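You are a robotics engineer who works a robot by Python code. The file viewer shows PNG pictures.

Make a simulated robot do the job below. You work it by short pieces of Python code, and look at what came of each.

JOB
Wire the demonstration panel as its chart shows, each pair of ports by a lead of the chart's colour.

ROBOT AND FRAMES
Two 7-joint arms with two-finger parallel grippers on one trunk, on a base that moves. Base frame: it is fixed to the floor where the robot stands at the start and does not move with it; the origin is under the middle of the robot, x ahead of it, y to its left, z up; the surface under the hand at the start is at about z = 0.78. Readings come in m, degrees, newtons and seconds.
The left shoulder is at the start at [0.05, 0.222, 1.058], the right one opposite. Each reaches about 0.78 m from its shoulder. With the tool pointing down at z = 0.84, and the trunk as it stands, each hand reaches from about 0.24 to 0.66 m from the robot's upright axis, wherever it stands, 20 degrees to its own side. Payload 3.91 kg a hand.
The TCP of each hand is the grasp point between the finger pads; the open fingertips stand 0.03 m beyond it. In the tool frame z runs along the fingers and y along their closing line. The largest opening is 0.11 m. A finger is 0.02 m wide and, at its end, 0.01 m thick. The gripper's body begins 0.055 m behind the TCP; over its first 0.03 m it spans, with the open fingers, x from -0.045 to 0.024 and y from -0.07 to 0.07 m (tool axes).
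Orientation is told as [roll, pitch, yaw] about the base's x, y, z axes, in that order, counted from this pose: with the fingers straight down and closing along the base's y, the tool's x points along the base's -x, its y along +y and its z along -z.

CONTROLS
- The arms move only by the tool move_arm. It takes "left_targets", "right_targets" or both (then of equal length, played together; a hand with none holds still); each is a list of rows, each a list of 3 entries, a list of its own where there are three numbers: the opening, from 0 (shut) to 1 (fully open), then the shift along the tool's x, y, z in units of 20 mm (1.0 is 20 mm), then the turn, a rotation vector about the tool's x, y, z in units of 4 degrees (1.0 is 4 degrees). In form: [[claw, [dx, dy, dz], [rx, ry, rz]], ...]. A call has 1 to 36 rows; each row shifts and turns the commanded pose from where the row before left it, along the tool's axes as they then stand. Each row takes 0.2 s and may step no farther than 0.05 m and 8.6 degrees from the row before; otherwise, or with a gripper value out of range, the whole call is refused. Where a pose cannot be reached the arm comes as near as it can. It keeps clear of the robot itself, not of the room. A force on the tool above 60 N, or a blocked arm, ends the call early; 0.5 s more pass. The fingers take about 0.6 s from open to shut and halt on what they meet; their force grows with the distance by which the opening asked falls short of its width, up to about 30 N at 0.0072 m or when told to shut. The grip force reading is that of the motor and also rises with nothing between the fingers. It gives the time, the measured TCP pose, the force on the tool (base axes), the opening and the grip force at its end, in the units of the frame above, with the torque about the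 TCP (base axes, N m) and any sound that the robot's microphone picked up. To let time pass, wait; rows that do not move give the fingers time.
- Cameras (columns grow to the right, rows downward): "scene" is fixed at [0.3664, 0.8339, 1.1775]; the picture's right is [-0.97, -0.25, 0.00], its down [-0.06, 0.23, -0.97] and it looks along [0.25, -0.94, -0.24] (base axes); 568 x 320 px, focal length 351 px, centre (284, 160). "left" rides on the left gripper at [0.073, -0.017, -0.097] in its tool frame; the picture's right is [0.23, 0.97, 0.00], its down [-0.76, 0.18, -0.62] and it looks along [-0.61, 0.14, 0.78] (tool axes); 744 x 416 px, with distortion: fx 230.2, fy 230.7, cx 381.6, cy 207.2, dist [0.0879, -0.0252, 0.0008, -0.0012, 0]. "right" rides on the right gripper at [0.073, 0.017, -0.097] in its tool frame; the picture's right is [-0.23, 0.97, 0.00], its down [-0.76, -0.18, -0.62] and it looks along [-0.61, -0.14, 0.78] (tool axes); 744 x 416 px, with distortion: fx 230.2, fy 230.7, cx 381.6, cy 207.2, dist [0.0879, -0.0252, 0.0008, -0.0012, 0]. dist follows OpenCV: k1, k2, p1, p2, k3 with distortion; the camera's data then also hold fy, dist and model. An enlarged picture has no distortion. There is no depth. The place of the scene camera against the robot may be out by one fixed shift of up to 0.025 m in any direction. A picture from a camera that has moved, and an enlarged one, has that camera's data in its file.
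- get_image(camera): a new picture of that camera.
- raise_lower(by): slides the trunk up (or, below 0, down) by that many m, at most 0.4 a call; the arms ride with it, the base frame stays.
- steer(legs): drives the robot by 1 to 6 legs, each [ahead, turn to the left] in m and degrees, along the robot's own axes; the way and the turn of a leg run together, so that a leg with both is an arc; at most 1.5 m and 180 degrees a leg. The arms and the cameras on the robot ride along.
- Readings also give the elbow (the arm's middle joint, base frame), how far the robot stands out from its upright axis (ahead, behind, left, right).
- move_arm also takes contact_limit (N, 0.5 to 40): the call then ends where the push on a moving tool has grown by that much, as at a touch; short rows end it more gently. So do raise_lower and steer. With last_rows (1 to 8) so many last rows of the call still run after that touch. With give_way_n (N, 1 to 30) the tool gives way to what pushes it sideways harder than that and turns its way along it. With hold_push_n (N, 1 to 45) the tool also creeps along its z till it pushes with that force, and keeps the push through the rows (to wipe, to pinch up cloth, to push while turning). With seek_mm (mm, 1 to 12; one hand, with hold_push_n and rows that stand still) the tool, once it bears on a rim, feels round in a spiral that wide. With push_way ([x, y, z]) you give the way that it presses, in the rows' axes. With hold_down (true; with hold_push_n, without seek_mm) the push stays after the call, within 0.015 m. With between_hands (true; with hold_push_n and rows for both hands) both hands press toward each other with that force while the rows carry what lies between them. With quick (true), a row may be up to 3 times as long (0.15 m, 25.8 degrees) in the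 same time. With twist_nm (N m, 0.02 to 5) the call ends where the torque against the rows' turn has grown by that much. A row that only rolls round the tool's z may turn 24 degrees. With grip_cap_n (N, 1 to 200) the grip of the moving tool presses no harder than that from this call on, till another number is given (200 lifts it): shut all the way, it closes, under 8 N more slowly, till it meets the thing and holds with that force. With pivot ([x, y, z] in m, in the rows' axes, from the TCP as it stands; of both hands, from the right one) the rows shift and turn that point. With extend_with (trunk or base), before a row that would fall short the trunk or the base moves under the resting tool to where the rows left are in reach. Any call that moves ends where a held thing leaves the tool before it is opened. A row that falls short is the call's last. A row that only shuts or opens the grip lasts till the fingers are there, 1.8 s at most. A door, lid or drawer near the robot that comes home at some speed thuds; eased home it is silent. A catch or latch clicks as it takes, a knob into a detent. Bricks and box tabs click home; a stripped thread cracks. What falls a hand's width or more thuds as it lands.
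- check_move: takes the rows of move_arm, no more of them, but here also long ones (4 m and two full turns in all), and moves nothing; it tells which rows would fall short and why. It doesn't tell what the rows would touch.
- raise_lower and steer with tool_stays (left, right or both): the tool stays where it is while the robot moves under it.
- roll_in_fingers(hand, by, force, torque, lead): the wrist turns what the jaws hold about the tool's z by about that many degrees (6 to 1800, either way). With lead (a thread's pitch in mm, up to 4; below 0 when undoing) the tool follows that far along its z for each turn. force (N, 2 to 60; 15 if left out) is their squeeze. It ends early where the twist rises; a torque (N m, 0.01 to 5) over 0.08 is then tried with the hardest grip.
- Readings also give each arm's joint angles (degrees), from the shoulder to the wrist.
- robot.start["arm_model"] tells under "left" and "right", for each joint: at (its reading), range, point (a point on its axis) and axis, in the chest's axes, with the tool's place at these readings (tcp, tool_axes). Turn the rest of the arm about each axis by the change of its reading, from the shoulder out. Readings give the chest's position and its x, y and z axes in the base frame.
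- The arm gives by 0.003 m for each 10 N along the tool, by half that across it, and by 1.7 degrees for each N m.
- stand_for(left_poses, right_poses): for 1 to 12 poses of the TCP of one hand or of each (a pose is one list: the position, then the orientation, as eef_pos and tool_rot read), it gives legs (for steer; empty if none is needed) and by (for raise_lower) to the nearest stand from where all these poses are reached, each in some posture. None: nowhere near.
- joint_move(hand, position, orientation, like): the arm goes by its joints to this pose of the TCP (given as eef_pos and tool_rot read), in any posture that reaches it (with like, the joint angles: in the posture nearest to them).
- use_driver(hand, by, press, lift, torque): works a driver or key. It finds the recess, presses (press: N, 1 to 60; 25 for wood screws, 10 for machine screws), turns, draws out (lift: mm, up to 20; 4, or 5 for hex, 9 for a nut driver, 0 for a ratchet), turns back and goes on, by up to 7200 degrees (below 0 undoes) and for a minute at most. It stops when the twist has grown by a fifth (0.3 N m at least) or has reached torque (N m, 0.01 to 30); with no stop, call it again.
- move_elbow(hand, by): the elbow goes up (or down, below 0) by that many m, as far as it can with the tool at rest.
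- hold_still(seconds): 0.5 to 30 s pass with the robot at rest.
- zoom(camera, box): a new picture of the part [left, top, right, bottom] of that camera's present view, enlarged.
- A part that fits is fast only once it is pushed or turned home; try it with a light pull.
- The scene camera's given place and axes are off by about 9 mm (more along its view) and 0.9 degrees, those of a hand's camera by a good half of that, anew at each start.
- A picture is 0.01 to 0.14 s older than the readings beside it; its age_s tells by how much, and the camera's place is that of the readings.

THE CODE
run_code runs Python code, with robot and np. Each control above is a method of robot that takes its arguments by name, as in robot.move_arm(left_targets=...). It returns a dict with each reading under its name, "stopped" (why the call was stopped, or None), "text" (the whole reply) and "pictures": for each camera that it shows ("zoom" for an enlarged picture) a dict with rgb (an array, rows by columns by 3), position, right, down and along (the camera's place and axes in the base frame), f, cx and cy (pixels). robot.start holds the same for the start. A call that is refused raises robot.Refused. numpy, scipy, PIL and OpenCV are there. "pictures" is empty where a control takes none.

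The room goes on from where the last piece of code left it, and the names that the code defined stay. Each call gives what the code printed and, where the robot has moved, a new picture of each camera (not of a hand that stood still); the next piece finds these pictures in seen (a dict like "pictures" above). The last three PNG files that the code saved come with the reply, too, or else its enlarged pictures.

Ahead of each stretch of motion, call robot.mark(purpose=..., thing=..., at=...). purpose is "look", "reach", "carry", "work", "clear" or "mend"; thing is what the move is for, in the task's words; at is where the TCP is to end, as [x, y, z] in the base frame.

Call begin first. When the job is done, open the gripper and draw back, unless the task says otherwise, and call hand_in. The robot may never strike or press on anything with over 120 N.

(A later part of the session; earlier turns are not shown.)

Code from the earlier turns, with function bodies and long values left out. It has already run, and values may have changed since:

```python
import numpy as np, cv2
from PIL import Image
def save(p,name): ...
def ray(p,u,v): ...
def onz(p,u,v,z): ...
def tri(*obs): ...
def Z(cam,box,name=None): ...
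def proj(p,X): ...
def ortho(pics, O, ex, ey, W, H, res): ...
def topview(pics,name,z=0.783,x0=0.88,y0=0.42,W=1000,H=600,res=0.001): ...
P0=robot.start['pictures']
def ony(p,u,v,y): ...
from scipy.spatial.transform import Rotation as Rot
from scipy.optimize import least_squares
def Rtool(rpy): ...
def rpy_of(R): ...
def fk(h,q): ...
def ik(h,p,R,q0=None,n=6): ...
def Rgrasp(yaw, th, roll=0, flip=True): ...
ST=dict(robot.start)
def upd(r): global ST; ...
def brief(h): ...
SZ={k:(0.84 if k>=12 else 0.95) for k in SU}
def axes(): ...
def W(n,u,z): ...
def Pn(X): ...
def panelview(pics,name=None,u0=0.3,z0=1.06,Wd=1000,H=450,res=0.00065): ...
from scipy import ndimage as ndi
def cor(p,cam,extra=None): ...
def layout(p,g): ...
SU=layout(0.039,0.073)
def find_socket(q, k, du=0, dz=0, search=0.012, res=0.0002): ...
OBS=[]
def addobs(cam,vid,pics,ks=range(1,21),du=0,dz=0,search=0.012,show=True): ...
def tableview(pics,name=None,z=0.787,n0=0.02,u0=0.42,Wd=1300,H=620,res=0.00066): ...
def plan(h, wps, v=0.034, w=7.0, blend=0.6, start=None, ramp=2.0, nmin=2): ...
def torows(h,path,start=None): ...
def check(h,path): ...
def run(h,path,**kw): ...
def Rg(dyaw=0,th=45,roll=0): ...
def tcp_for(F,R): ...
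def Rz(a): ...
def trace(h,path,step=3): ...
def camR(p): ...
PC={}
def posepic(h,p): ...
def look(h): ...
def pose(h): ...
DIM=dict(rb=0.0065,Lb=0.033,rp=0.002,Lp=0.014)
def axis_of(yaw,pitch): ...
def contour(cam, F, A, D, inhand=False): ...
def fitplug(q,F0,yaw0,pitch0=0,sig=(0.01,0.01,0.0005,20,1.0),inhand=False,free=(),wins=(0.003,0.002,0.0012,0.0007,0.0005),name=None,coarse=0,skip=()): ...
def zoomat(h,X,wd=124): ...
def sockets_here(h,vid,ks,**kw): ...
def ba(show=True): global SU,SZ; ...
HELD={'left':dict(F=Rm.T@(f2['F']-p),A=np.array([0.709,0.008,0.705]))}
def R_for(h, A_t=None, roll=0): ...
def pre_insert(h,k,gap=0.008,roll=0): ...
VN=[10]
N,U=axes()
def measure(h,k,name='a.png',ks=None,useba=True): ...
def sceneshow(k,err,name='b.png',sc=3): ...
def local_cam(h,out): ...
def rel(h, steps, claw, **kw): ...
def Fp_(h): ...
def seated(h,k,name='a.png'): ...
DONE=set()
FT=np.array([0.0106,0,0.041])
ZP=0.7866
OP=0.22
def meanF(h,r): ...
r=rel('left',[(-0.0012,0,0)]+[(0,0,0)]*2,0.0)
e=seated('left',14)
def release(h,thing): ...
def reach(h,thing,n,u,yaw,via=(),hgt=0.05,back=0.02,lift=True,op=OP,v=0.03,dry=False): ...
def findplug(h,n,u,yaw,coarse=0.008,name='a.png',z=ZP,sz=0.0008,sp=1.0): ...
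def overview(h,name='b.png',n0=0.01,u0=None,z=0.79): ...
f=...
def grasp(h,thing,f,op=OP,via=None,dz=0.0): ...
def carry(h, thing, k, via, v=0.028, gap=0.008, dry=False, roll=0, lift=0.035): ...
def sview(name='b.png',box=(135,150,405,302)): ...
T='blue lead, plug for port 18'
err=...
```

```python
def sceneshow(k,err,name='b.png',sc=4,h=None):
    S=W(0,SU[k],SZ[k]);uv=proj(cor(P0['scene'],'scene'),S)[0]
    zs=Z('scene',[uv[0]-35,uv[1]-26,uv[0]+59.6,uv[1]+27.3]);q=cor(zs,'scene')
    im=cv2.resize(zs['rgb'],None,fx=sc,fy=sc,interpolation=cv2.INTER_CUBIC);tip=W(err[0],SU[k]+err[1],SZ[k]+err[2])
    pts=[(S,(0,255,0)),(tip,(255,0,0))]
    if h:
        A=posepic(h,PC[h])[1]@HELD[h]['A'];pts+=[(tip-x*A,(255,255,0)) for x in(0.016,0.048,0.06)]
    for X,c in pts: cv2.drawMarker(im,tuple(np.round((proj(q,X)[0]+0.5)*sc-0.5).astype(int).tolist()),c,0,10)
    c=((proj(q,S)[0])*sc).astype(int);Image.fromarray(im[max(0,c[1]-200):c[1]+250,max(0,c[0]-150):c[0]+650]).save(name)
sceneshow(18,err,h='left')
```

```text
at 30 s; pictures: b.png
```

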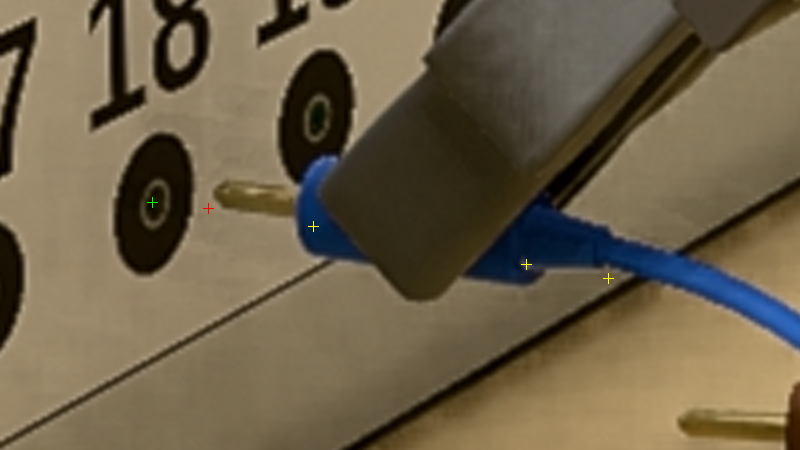

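```python
def labof(q,s=1.0):
    lab=cv2.cvtColor(q['rgb'],cv2.COLOR_RGB2LAB).astype(np.float32);lab[...,0]=np.sqrt(lab[...,0]+10)*18
    return cv2.GaussianBlur(lab,(0,0),s)
def contour_s(cam,F,A,D):
    # side view: pin sides and tip, far half of the front rim, underside and top of the relief
    v=cam-F;e=v-A*(v@A);d=np.linalg.norm(e);e/=d;s=np.cross(A,e);s*=np.sign(s[2]);P=[];Nn=[];T=[]
    for sg in(1,-1):
        for x in np.linspace(0.005,D['Lp']-0.0025,7): P.append(F+x*A+sg*D['rp']*s);Nn.append(sg*s);T.append(1)
    C=F+(D['Lp']-D['rp'])*A;w=v/np.linalg.norm(v);t=np.cross(w,s);t*=np.sign(t@A)
    for a in np.radians([-40,0,40]):
        nrm=np.cos(a)*t+np.sin(a)*s;P.append(C+D['rp']*nrm);Nn.append(nrm);T.append(4)
    for x in np.linspace(-0.001,-0.005,4): P.append(F+x*A-D['rb']*s);Nn.append(-s);T.append(0)
    for x in np.linspace(-0.025,-0.0305,5): P.append(F+x*A-D['rb']*s);Nn.append(-s);T.append(5)
    return np.array(P),np.array(Nn),np.array(T)
def fit2(qh,qs,F0,yaw0,pitch0,sig=(.003,.002,.0012,3,1.2),wins=(0.002,0.0014,0.001,0.0007,0.0005),skip=(3,)):
    views=[(qh,labof(qh),lambda c,F,A:contour(c,F,A,DIM,True),0.0001)]+([(qs,labof(qs,0.6),lambda c,F,A:contour_s(c,F,A,DIM),0.0002)] if qs is not None else [])
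    x0=np.r_[Pn(F0),yaw0,pitch0,0,0,0];x=x0.copy();sg=np.r_[sig,0.00012,0.00012,0.00015]
    def model(x,i):
        P,Nn,T=views[i][2](views[i][0]['position'],W(*x[:3]),axis_of(x[3],x[4]))
        b=np.where(np.isin(T,(1,4)),x[5],x[6]) if i==0 else np.full(len(T),x[7]);return P+Nn*b[:,None],Nn,T
    for win in wins:
        M=[]
        for i,(q,lab,_,s0) in enumerate(views):
            mm=q['f']/((W(*x[:3])-q['position'])@q['along'])
            P,Nn,T=model(x,i);uv=proj(q,P);n2=proj(q,P+1e-4*Nn)-uv;n2/=np.linalg.norm(n2,axis=1)[:,None]
            ts=np.arange(-win*mm-1.5,win*mm+1.51,0.125 if i else 0.25);t2=n2[:,::-1]*[1,-1];pr=0
            for o in((-1,0,1) if i else(-1.5,0,1.5)):
                X=uv[:,:1]+n2[:,:1]*ts+o*t2[:,:1];Y=uv[:,1:]+n2[:,1:]*ts+o*t2[:,1:]
                pr=pr+np.stack([ndi.map_coordinates(lab[...,c],[Y,X],order=1,mode='nearest') for c in range(3)],-1)/3
            g=np.linalg.norm(ndi.gaussian_filter1d(pr,3,axis=1,order=1),axis=2)*(8 if i else 4)
            j=(g*np.exp(-0.5*(ts/(win*mm*1.2))**2)).argmax(1);ok=(g[np.arange(len(j)),j]>1.5)&(j>1)&(j<len(ts)-2)&~np.isin(T,skip)
            M.append((uv+n2*ts[j][:,None],n2,ok,mm,max(win/5,s0),T))
        def f(x):
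            r=[]
            for i,(tgt,n2,ok,mm,s0,T) in enumerate(M):
                e=(((proj(views[i][0],model(x,i)[0])-tgt)*n2).sum(1)/mm/s0)[ok];r.append(e/(1+(e/1.5)**2)**0.4*(1 if i else 0.6))
            return np.concatenate(r+[(x-x0)/sg])
        x=least_squares(f,x,x_scale=np.r_[.001,.001,.001,1,1,.001,.001,.001]).x
    ims=[];inl=[]
    for i,(tgt,n2,ok,mm,s0,T) in enumerate(M):
        q=views[i][0];uv=proj(q,model(x,i)[0]);e=((uv-tgt)*n2).sum(1)/mm*1000;sc=4 if i else 1
        inl.append({int(t):round(float((ok&(np.abs(e)<(0.4 if i else 0.25)))[T==t].mean()),1) for t in np.unique(T) if t not in skip})
        im=cv2.resize(q['rgb'],None,fx=sc,fy=sc,interpolation=cv2.INTER_CUBIC)
        for a,t in zip(uv,T):
            if t not in skip: cv2.circle(im,tuple(np.round((a+0.5)*sc-0.5).astype(int).tolist()),1,(255,0,0),-1)
        ims.append(im)
    return dict(F=W(*x[:3]),x=x,A=axis_of(x[3],x[4]),ims=ims,inl=inl)
def scene_zoom(k):
    S=W(0,SU[k],SZ[k]);uv=proj(cor(P0['scene'],'scene'),S)[0]
    zs=Z('scene',[uv[0]-35,uv[1]-26,uv[0]+59.6,uv[1]+27.3]);q=cor(zs,'scene');ds=[]
    for j in SU:
        if j not in DONE and abs(SU[j]-SU[k])<0.13 and (j>=12)==(k>=12):
            f=find_socket(q,j,search=0.003)
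            if f is not None and f[2]>0.75: ds.append(f[0]-proj(q,W(0,SU[j],SZ[j]))[0])
    d=np.median(ds,0) if ds else SD[0];SD[0]=d
    q['cx']+=d[0];q['cy']+=d[1];return q
SD=[np.zeros(2)]
def measure(h,k,name='a.png',useba=True,usescene=True,inside=False):
    look(h);p,Rm=posepic(h,PC[h]);N,U=axes()
    ks=[j for j in SU if (j>=12)==(k>=12) and abs(SU[j]-SU[k])<0.17 and j not in DONE and not(inside and j==k)]
    VN[0]+=1;n0=len(OBS);out,_=sockets_here(h,h[0]+str(VN[0]),ks,search=0.006,show=False) if ks else ({},0)
    if not useba or inside: del OBS[n0:]
    t=local_cam(h,out) if out else np.zeros(3)
    F=p+Rm@HELD[h]['F'];A=Rm@HELD[h]['A']
    qh=cor(zoomat(h,F-0.002*A,165),h);qh['position']=qh['position']+t;qs=scene_zoom(k)
    f=fit2(qh,qs if usescene else None,F+t,np.degrees(np.arctan2(A@U,A@N)),np.degrees(np.arcsin(A[2])),skip=(1,3,4) if inside else (3,))
    err=Pn(f['F']+(0 if inside else DIM['Lp'])*f['A'])-[0,SU[k],SZ[k]]
    if not inside: HELD[h].update(F=Rm.T@(f['F']-t-p),A=Rm.T@f['A'])
    S=W(0,SU[k],SZ[k]);im=f['ims'][0];cv2.drawMarker(im,tuple(np.round(proj(qh,S)[0]).astype(int).tolist()),(0,255,0),0,12)
    i2=f['ims'][1] if usescene else cv2.resize(qs['rgb'],None,fx=4,fy=4,interpolation=cv2.INTER_CUBIC)
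    c=np.round((proj(qs,S)[0]+0.5)*4-0.5).astype(int);cv2.drawMarker(i2,tuple(c.tolist()),(0,255,0),0,10)
    Image.fromarray(np.hstack([im[:340,200:560],i2[c[1]-150:c[1]+190,c[0]-80:c[0]+540]])).save(name)
    print(('face' if inside else 'tip')+'-socket n,u,z mm',(err*1000).round(2),'yaw,pitch',f['x'][3:5].round(1),f['inl'],'in tool',HELD[h]['F'].round(4),HELD[h]['A'].round(3),'t',(np.array([t@N,t@U,t[2]])*1000).round(1),sorted(out),'sd',SD[0].round(1))
    return err
HELD['left']=dict(F=FT.copy(),A=np.array([0.709,0.008,0.705]))
err=measure('left',18,useba=False,usescene=False,name='b.png')
HELD['left']=dict(F=FT.copy(),A=np.array([0.709,0.008,0.705]))
err=measure('left',18,useba=False)
```

```text
tip-socket n,u,z mm [-8.77 -1.26  2.07] yaw,pitch [-0.1 -1.5] [{0: 1.0, 1: 0.9, 2: 1.0, 4: 1.0}] in tool [0.0111 0.0002 0.0408] [0.723 0.013 0.69 ] t [ 1.1 -0.6  1.3] [15, 16, 17, 18, 19, 20] sd [0.4 0.4]
tip-socket n,u,z mm [-8.99 -1.22  2.59] yaw,pitch [-0.2 -1.8] [{0: 1.0, 1: 0.9, 2: 1.0, 4: 1.0}, {0: 1.0, 1: 0.9, 4: 1.0, 5: 1.0}] in tool [0.0114 0.0002 0.0402] [0.719 0.013 0.695] t [ 1.1 -0.6  1.3] [15, 16, 17, 18, 19, 20] sd [0.4 0.4]
at 30 s; pictures: b.png, a.png
```

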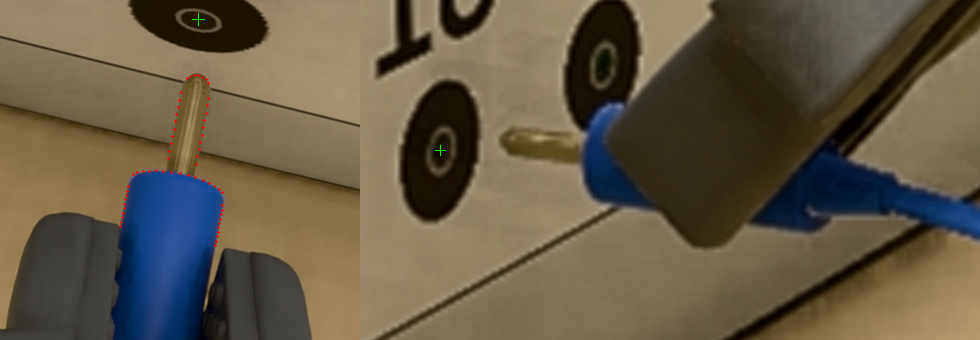

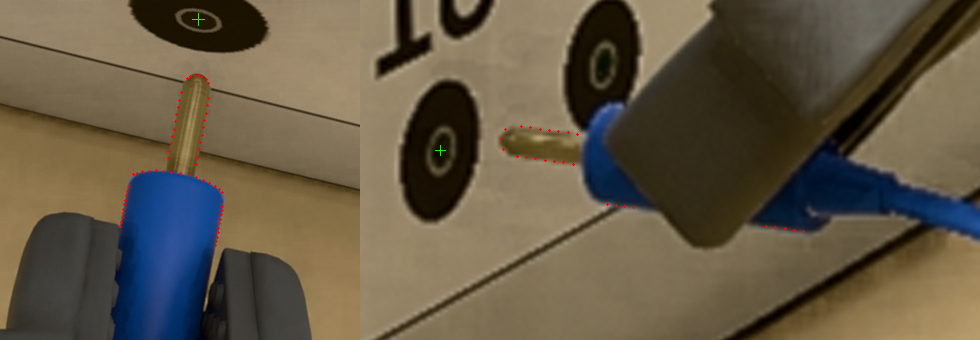

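```python
def insert(h,thing,k,err,limit=14):
    p,Rm=posepic(h,PC[h]);N,U=axes();Ft=HELD[h]['F']+DIM['Lp']*HELD[h]['A'];tip=p+Rm@Ft
    S=tip-(err[0]*N+err[1]*U+[0,0,err[2]]);a=Rm@HELD[h]['A'];rv=np.cross(a,N);gap=-err[0]
    if np.degrees(np.linalg.norm(rv))<0.8: rv=rv*0
    path=[]
    for fr in(0.5,1.0):
        R=Rot.from_rotvec(rv*fr).as_matrix()@Rm;path.append((tip+(S-0.004*N-tip)*fr-R@Ft,R,0))
    for d in(-0.002,0.0005,0.003,0.006,0.009,0.012,0.015,0.0175,0.0195,0.0215,0.023,0.0245,0.026): path.append((S+d*N-R@Ft,R,0))
    robot.mark(purpose='work',thing=thing,at=(S+0.016*N-R@Ft).round(3).tolist())
    r=upd(robot.move_arm(**{h+'_targets':torows(h,path,(p,Rm))},contact_limit=limit));print('push:',(r['stopped'] or '')[:18],r.get('heard'),Fp_(h))
    snap='snap' in str(r.get('heard'))
    if not snap:
        measure(h,k,inside=True);return False
    return pulltest(h,thing,k)
def pulltest(h,thing,k):
    f0=Fp_(h)[0];d=float(np.clip((3.2-f0)/2100,0.0015,0.0045))
    r=rel(h,[(-d/2,0,0)]*2+[(0,0,0)]*2,0.0);print('pull:',meanF(h,r),r.get('heard'))
    e=measure(h,k,inside=True,usescene=False)
    if e[0]>-0.0012 and meanF(h,r)[0]>0.8: DONE.add(k);return True
    return False
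ok=insert('left',T,18,err);print(ok)
```

```text
push: stopped in row 14  snap [-2.2  0.6  1.3]
pull: [ 4.4 -3.2  1.2] None
face-socket n,u,z mm [ 1.61 -0.06 -0.52] yaw,pitch [0.2 1.1] [{0: 1.0, 2: 0.7}] in tool [0.0114 0.0002 0.0402] [0.719 0.013 0.695] t [ 1.1 -1.1  1.2] [15, 16, 17, 19, 20] sd [0.4 0.4]
True
at 34 s; pictures: scene, left, a.png
```

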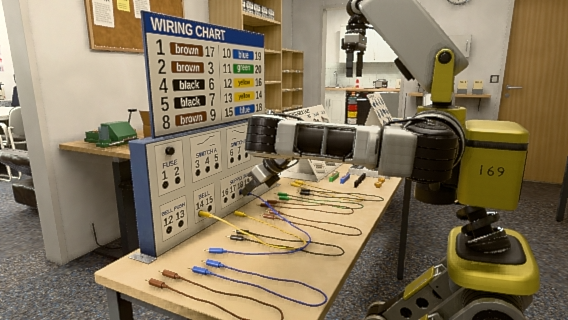

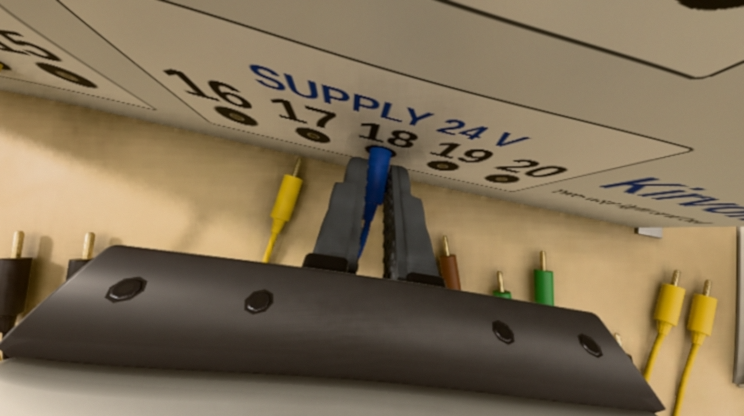

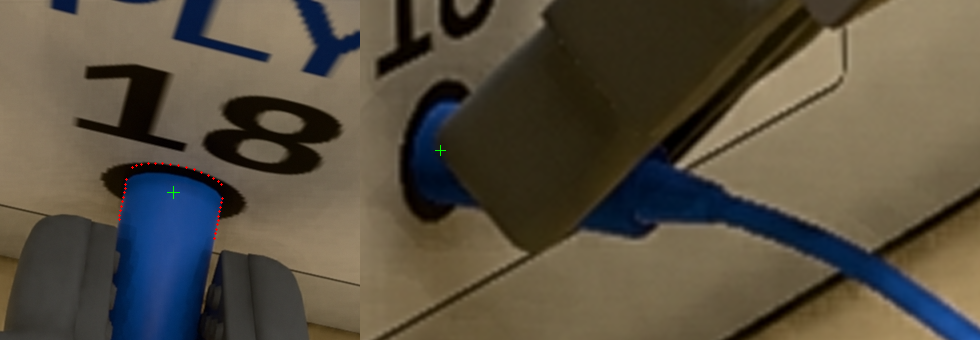

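```python
def scenetop(name='b.png',z=0.7866):
    pics=[cor(Z('scene',b),'scene') for b in([120,150,440,320],[270,165,400,238],[240,190,370,263],[195,205,325,278],[135,232,265,305],[235,240,365,313])]
    return tableview(pics,name,z=z,n0=0.02,u0=0.42,Wd=1200,H=570,res=0.00075)
scenetop();
```

```text
at 34 s; pictures: b.png
```

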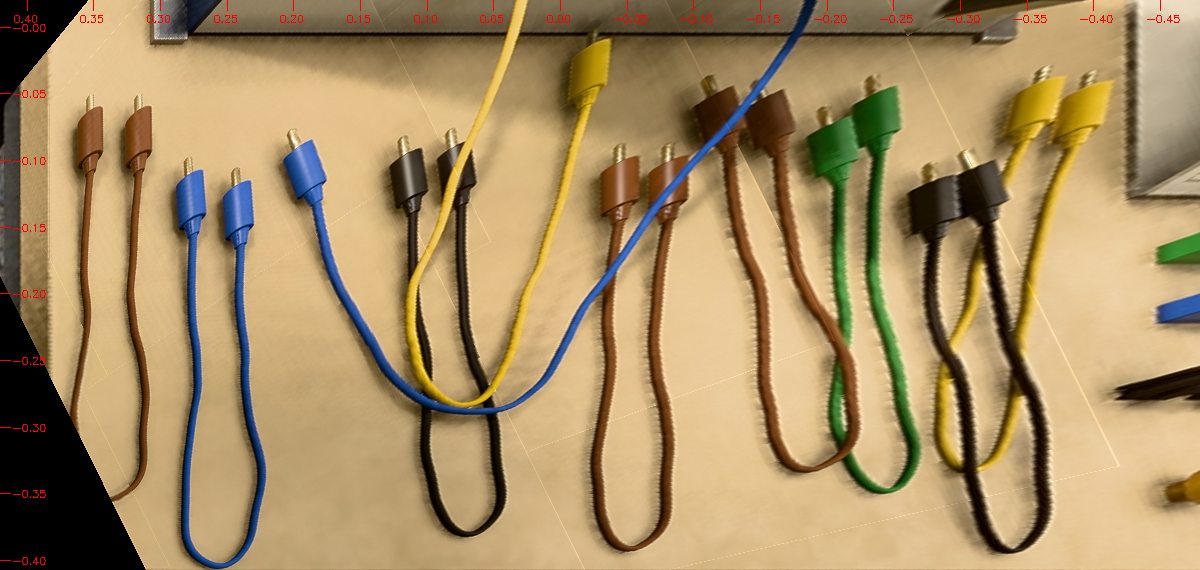

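```python
_fit2=fit2
def fit2w(qh,qs,F0,yaw0,pitch0,skip=(3,)):
    return _fit2(qh,qs,F0,yaw0,pitch0,skip=skip,**(dict(wins=(0.0005,0.0005,0.0004)) if 1 in skip else {}))
fit2=fit2w
def grasp(h,thing,f,op=OP,via=None,dz=0.0):
    yaw=f['x'][3];R=Rg(yaw);F=f['F'].copy();F[2]=0.4*F[2]+0.6*ZP+dz;g=tcp_for(F,R)
    robot.mark(purpose='reach',thing=thing,at=g.round(3).tolist())
    wps=(via if via is not None else [(g+[0,0,0.022],R,op)])+[(g,R,op)]
    path=plan(h,wps,v=0.018)+[(g,R,op),(g,R,0.0)]
    run(h,path);brief(h);N,U=axes()
    look(h);p,Rm=posepic(h,PC[h]);F0=p+Rm@FT;zz=zoomat(h,F0-0.004*f['A'],165)
    f2=_fit2(cor(zz,h),None,F0,yaw,0,sig=(.004,.002,.0008,3,0.6),wins=(0.003,0.002,0.0014,0.001,0.0007,0.0005))
    Image.fromarray(f2['ims'][0][:,130:610]).save('c.png')
    A=Rm.T@f2['A'];HELD[h]=dict(F=Rm.T@(f2['F']-p),A=A);print('held',HELD[h]['F'].round(4),HELD[h]['A'].round(3),f2['inl'])
    ok=0.0095<ST[h+'_opening']<0.0128 and np.linalg.norm(HELD[h]['F']-FT)<0.005 and f2['inl'][0][2]>0.6
    if not ok: print('GRASP DOUBTFUL')
    return ok
def above(n,u,z,yaw=0,op=OP): R=Rg(yaw);return (tcp_for(W(n,u,z),R),R,op)
release('left','blue lead, port 18')
T='blue lead, plug for port 15'
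if reach('left',T,-0.093,0.196,14,via=[above(-0.07,0.0,0.878,3),above(-0.09,0.14,0.872,11)],hgt=0.06,back=0.0):
    f=findplug('left',-0.093,0.196,14)
```

```text
left t 37.7 pos [0.6835, 0.1499, 0.871] rot [0.0, 44.5, -177.4] F [-0.7, 0.2, -0.4] open 0.0246 grip 0.0 q [100.7, 63.3, -113.2, 129.6, -141.0, 73.3, 92.5] stopped None
plug [-0.0913  0.198   0.7844 20.0466  1.1131] {0: 1.0, 1: 0.5, 2: 1.0, 3: 1.0, 4: 0.71}
at 38 s; pictures: scene, left, a.png
```

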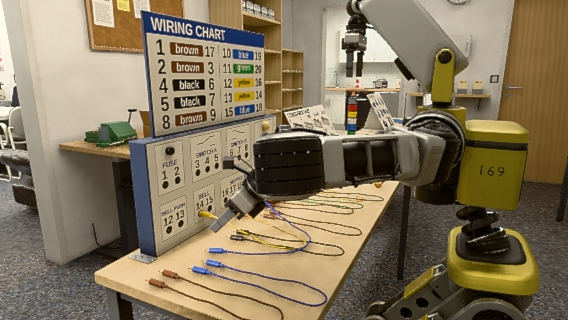

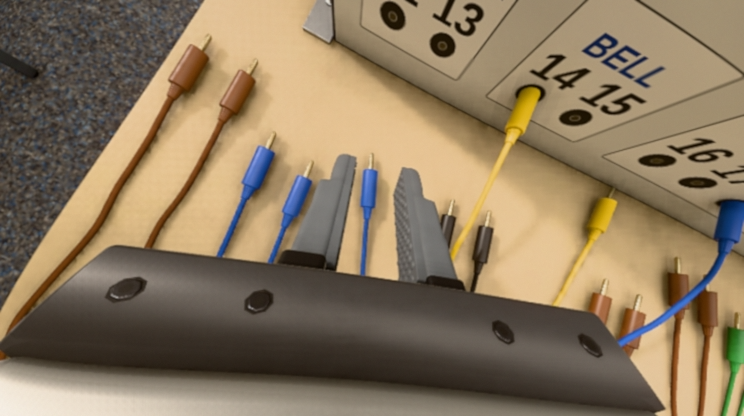

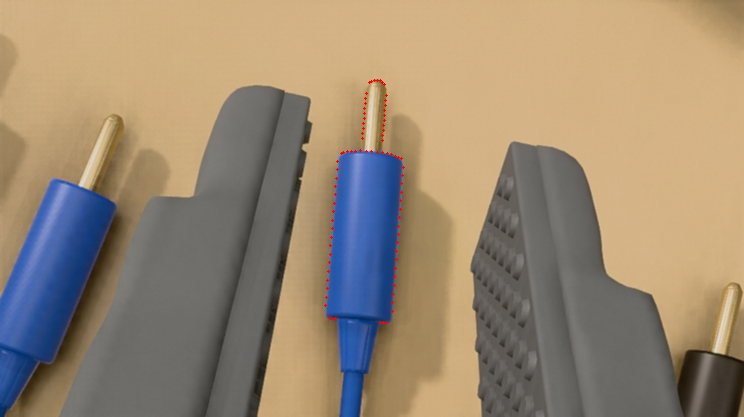

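```python
def findplug(h,n,u,yaw,coarse=0.008,name='a.png',z=ZP,sz=0.0002,sp=0.3):
    look(h);zz=zoomat(h,W(n,u,z)-0.008*axis_of(yaw,0),170)
    f=fitplug(cor(zz,h),W(n,u,z),yaw,sig=(.02,.02,sz,30,sp),coarse=coarse,name=name);print('plug',f['x'].round(4),f['inl']);return f
f=findplug('left',-0.0913,0.198,20,coarse=0.002,name=None)
if grasp('left',T,f):
    if carry('left',T,15,[(-0.085,0.175,0.885,12),(-0.06,0.085,0.88)]):
        err=measure('left',15)
```

```text
plug [-0.0919  0.1979  0.7862 20.0315  0.3454] {0: 1.0, 1: 0.5, 2: 1.0, 3: 0.83, 4: 0.71}
left t 39.6 pos [0.6857, 0.1455, 0.8094] rot [-0.1, 45.2, -171.7] F [-0.4, 0.4, 0.6] open 0.0115 grip 29.8 q [92.3, 56.4, -116.8, 124.7, -150.8, 75.7, 105.5] stopped None
held [ 0.0118 -0.0001  0.0425] [0.705 0.019 0.709] [{0: 1.0, 1: 1.0, 2: 1.0, 4: 0.7}]
left t 42.5 pos [0.7259, 0.0234, 0.8556] rot [0.2, 45.2, 169.5] F [0.0, 0.0, 0.2] open 0.0115 grip 30.1 q [96.1, 40.8, -110.3, 112.7, -139.8, 65.7, 90.0] stopped None
tip-socket n,u,z mm [-7.91  0.28  0.24] yaw,pitch [ 1.7 -0.2] [{0: 1.0, 1: 0.9, 2: 1.0, 4: 1.0}, {0: 1.0, 1: 1.0, 4: 0.7, 5: 1.0}] in tool [ 0.0119 -0.0002  0.0422] [ 0.704 -0.006  0.71 ] t [ 0.9 -0.4 -0.6] [12, 13, 15, 16, 17] sd [0.5 0.4]
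at 43 s; pictures: scene, left, c.png, a.png
```

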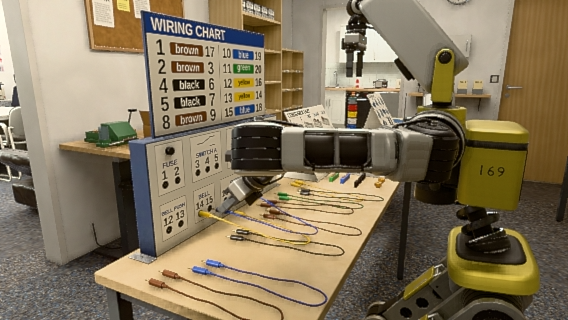

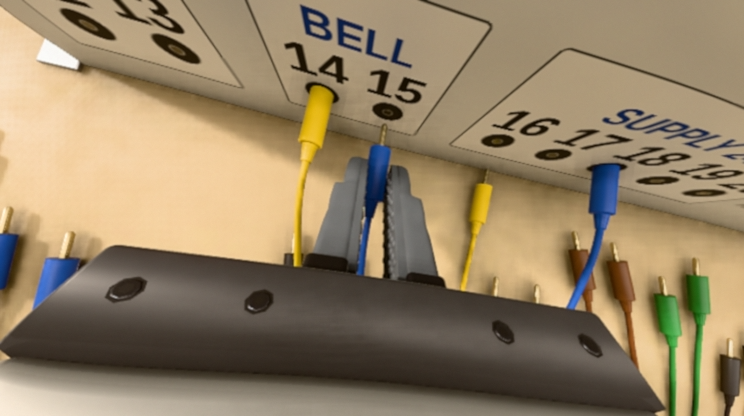

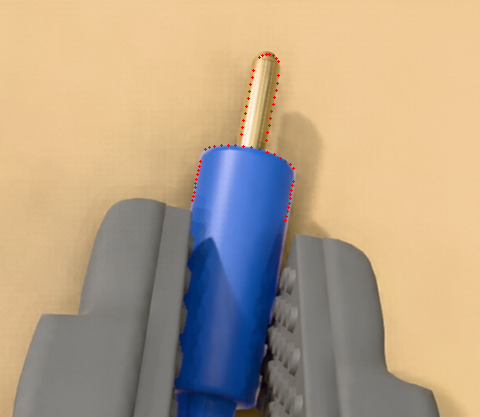

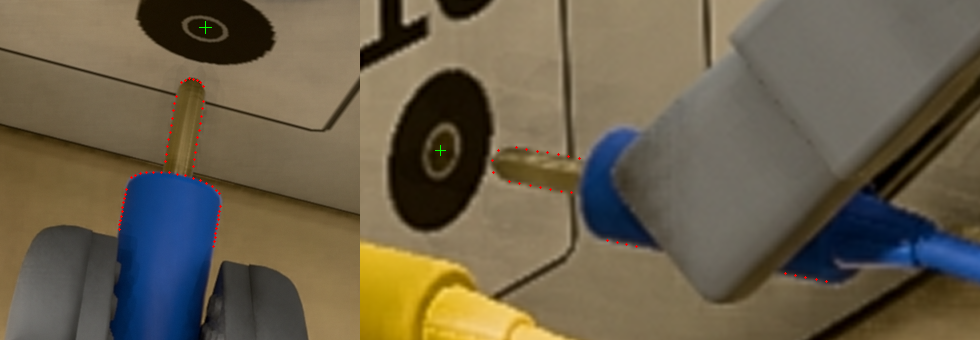

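```python
ok=insert('left',T,15,err);print(ok)
scenetop();
```

```text
push: stopped in row 14  snap [-3.4  1.7  2.7]
pull: [ 3.9  1.5 -1. ] None
face-socket n,u,z mm [ 0.29 -0.04 -0.48] yaw,pitch [-0.3  0.1] [{0: 1.0, 2: 1.0}] in tool [ 0.0119 -0.0002  0.0422] [ 0.704 -0.006  0.71 ] t [ 0.1 -0.6  0.7] [12, 13, 16, 17] sd [0.6 0.4]
True
at 47 s; pictures: scene, left, a.png, b.png
```

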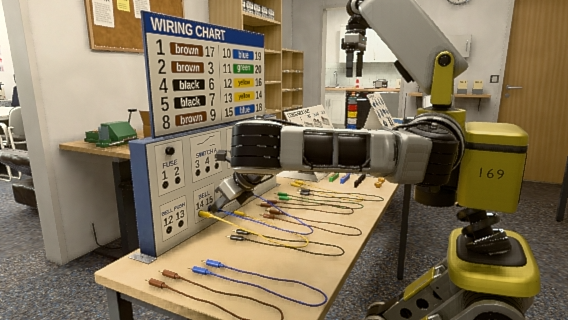

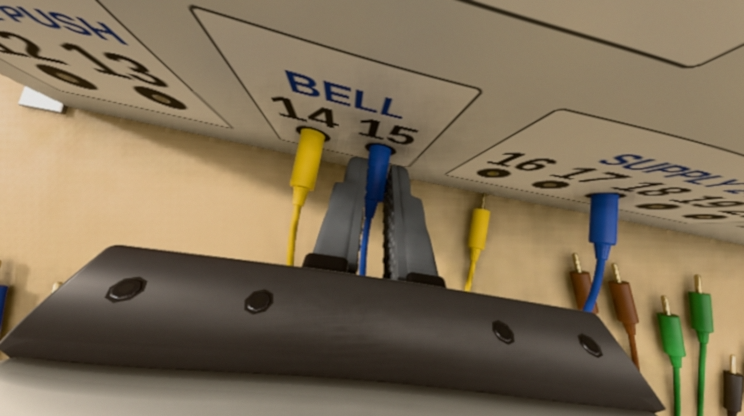

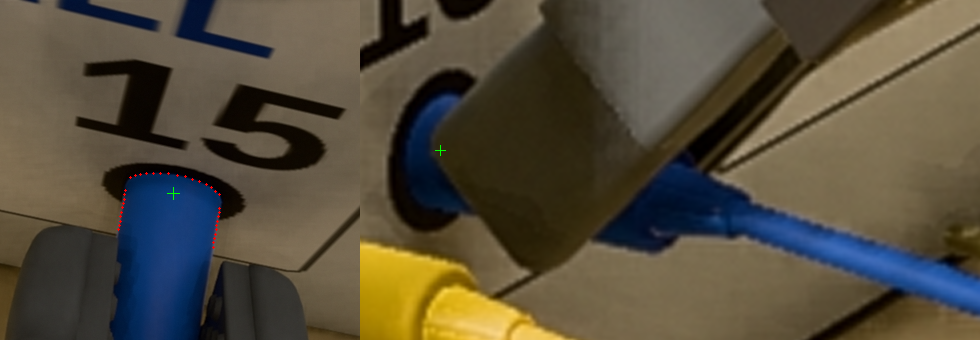

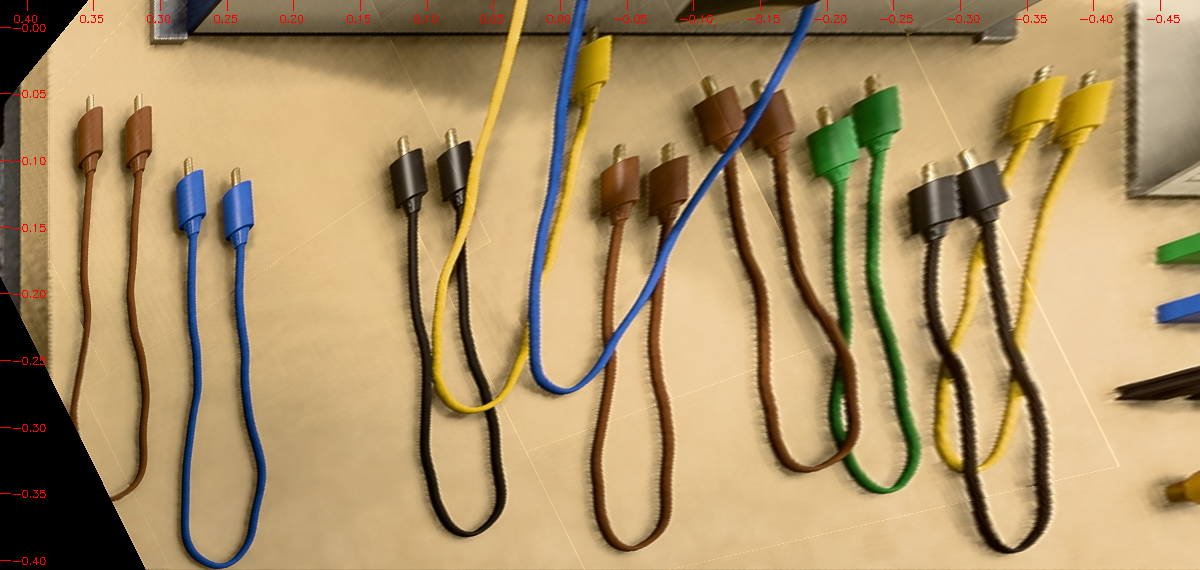

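```python
f=findplug('left',-0.022,-0.023,-10,name='b.png')
release('left','blue lead, port 15')
T='yellow lead, plug for port 13'
n_,u_,yw=f['x'][0],f['x'][1],f['x'][3]
if reach('left',T,n_,u_,yw,via=[above(-0.035,0.02,0.868,yw/2)],hgt=0.055,back=0.008):
    f=findplug('left',n_,u_,yw,coarse=0.003)
```

```text
plug [-0.0161 -0.0223  0.7866 -3.489   0.0879] {0: 1.0, 1: 0.5, 2: 1.0, 3: 1.0, 4: 0.71}
left t 49.1 pos [0.7093, -0.0677, 0.8624] rot [-0.2, 45.0, 164.3] F [0.7, 0.2, -0.3] open 0.0247 grip 0.0 q [96.5, 25.5, -108.6, 106.1, -136.1, 68.3, 92.1] stopped None
plug [-0.0165 -0.0225  0.7864 -3.5836  0.2755] {0: 1.0, 1: 1.0, 2: 1.0, 3: 1.0, 4: 0.43}
at 49 s; pictures: scene, left, b.png, a.png
```

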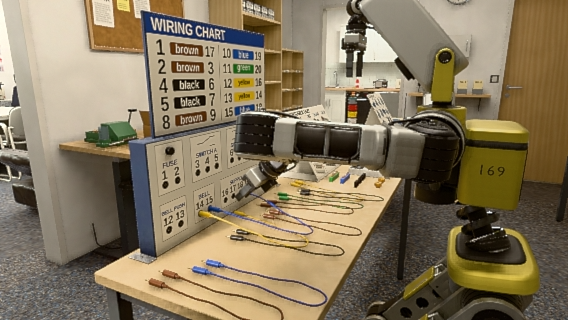

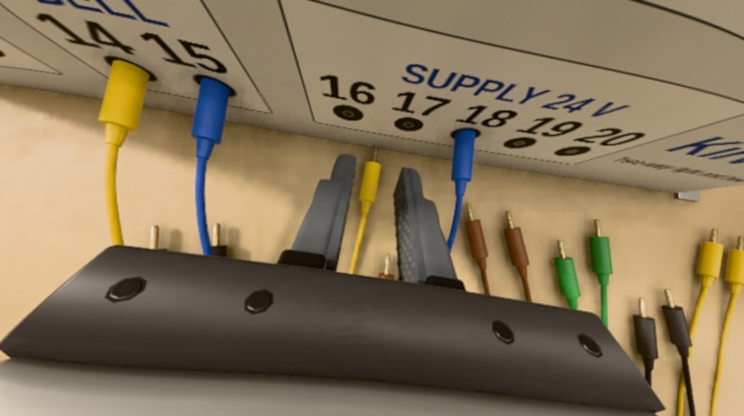

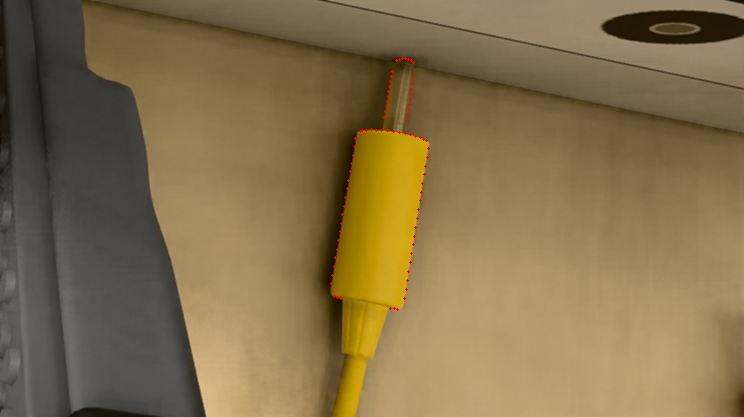

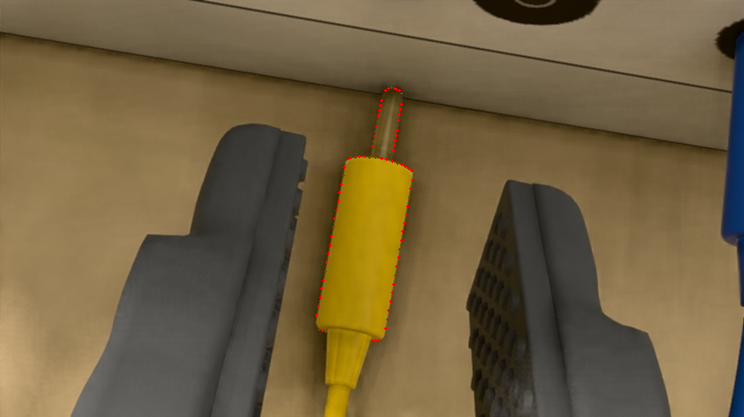

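```python
if grasp('left',T,f):
    HELD['left']['A']=np.array([0.708,0.008,0.706])
    if carry('left',T,13,[(-0.035,-0.022,0.82,-3),(-0.065,0.0,0.882),(-0.07,0.175,0.882)],lift=0):
        err=measure('left',13);sview()
```

```text
left t 51.1 pos [0.7177, -0.0714, 0.8092] rot [0.3, 45.2, 164.3] F [0.3, -0.2, 0.8] open 0.0113 grip 30.2 q [89.4, 23.6, -111.5, 100.8, -144.2, 63.8, 94.9] stopped None
held [ 0.0099 -0.0005  0.0408] [ 0.701 -0.014  0.713] [{0: 0.8, 1: 1.0, 2: 1.0, 4: 0.6}]
left t 54.7 pos [0.7541, 0.1359, 0.8571] rot [0.1, 45.2, 168.7] F [0.9, -0.6, 0.7] open 0.0113 grip 30.0 q [98.1, 60.0, -113.5, 112.6, -138.2, 51.6, 74.6] stopped None
tip-socket n,u,z mm [-6.15  2.49  2.31] yaw,pitch [1.3 0.1] [{0: 0.8, 1: 0.8, 2: 1.0, 4: 0.7}, {0: 0.8, 1: 0.9, 4: 0.7, 5: 1.0}] in tool [ 0.0101 -0.0005  0.0404] [ 0.706 -0.014  0.709] t [-0.4 -0.2 -0.7] [12, 13] sd [0.5 0.3]
at 55 s; pictures: scene, left, c.png, a.png, b.png
```

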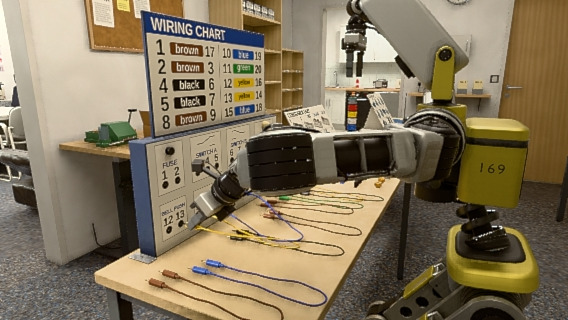

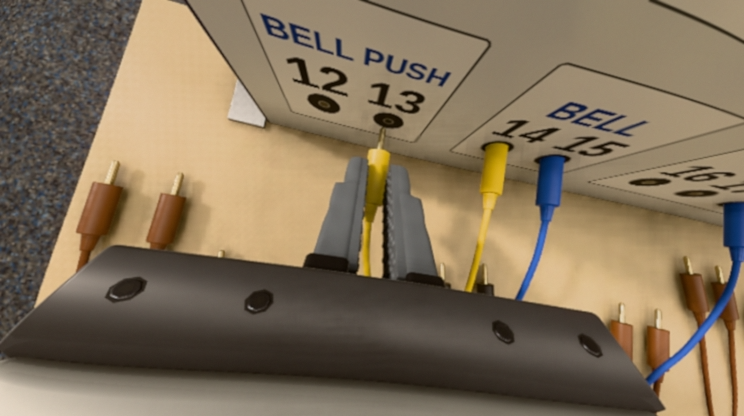

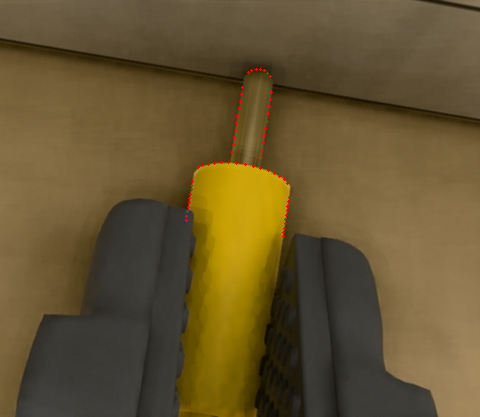

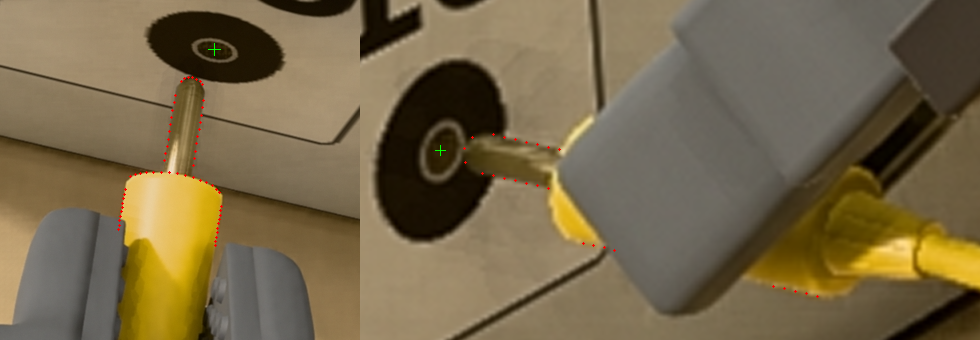

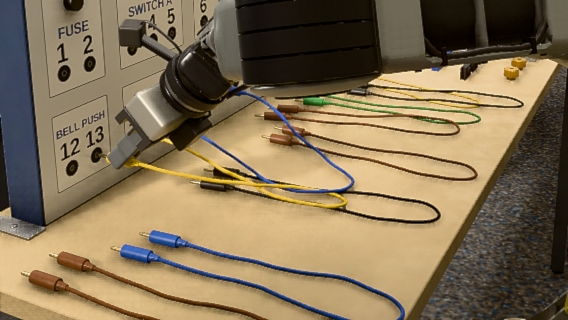

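```python
ok=insert('left',T,13,err);print(ok)
scenetop();
```

```text
push: stopped in row 9 ( None [-3.6  1.4  2.5]
face-socket n,u,z mm [-14.45  -0.73  -1.06] yaw,pitch [ 0.7 -0.4] [{0: 0.8, 2: 1.0}, {0: 1.0, 5: 1.0}] in tool [ 0.0101 -0.0005  0.0404] [ 0.706 -0.014  0.709] t [-0.1 -0.6 -0.2] [12] sd [0.5 0.3]
False
at 57 s; pictures: scene, left, a.png, b.png
```

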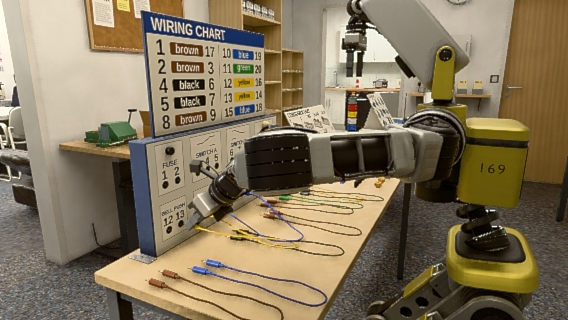

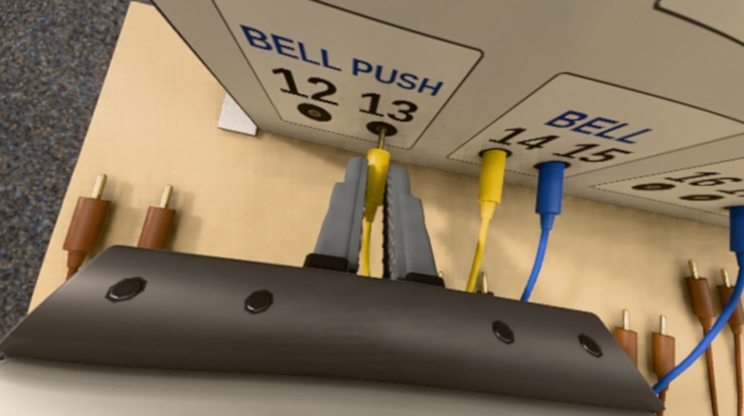

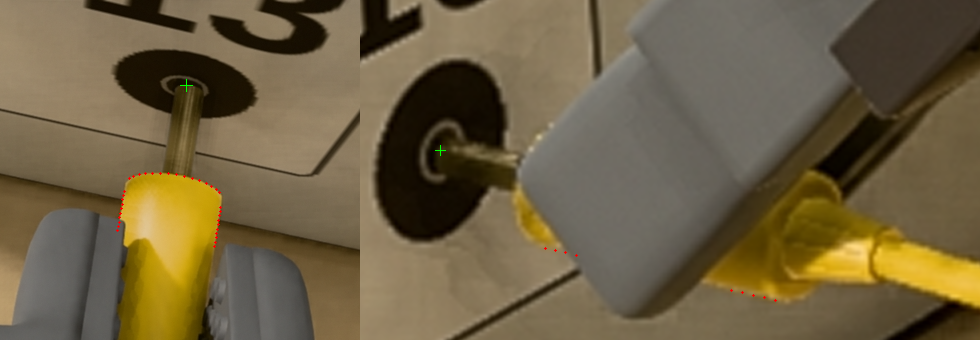

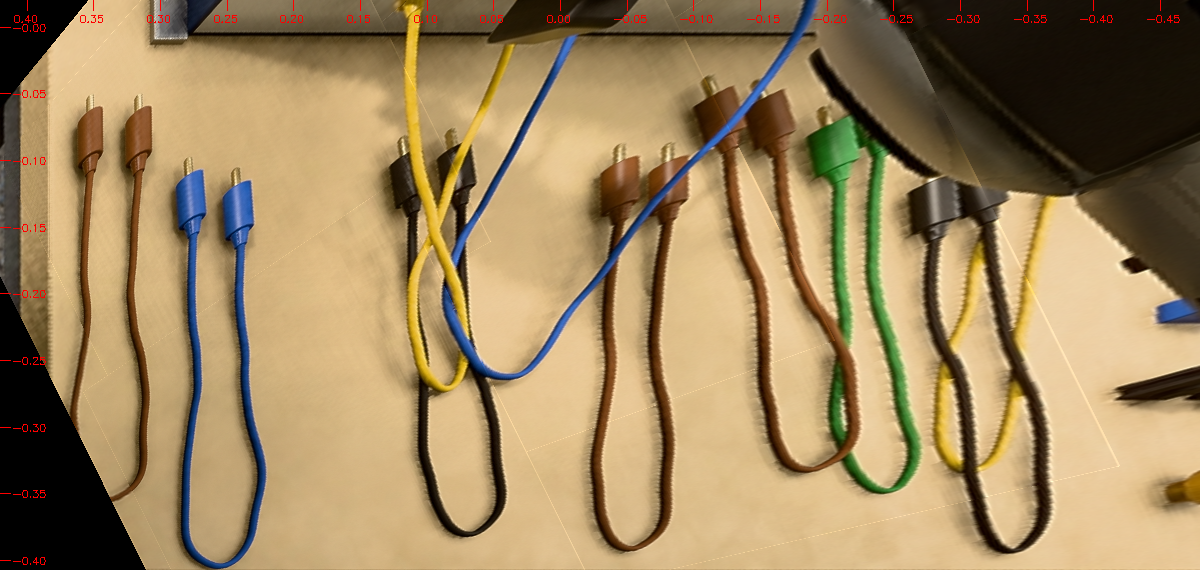

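```python
robot.mark(purpose='mend',thing=T,at=(pose('left')[0]+0.0145*N).round(3).tolist())
r=rel('left',[(-0.0008,0.0010,0.0015),(0.001,0,0),(0.002,0,0)]+[(0.003,0,0)]*3+[(0.002,0,0)]*4+[(0.0015,0,0)]*3,0.0,contact_limit=14);print((r['stopped'] or '')[:18],r.get('heard'),Fp_('left'))
if 'snap' in str(r.get('heard')):
    robot.mark(purpose='work',thing=T,at=pose('left')[0].round(3).tolist());print(pulltest('left',T,13))
else: measure('left',13,inside=True)
```

```text
stopped in row 13  snap [-4.5  2.1 -0.4]
pull: [ 3.4  1.5 -1.9] None
face-socket n,u,z mm [ 0.32 -0.03 -0.78] yaw,pitch [-0.  0.] [{0: 0.8, 2: 1.0}] in tool [ 0.0101 -0.0005  0.0404] [ 0.706 -0.014  0.709] t [ 0.4 -0.6  0. ] [12] sd [0.5 0.4]
True
at 61 s; pictures: scene, left, a.png
```

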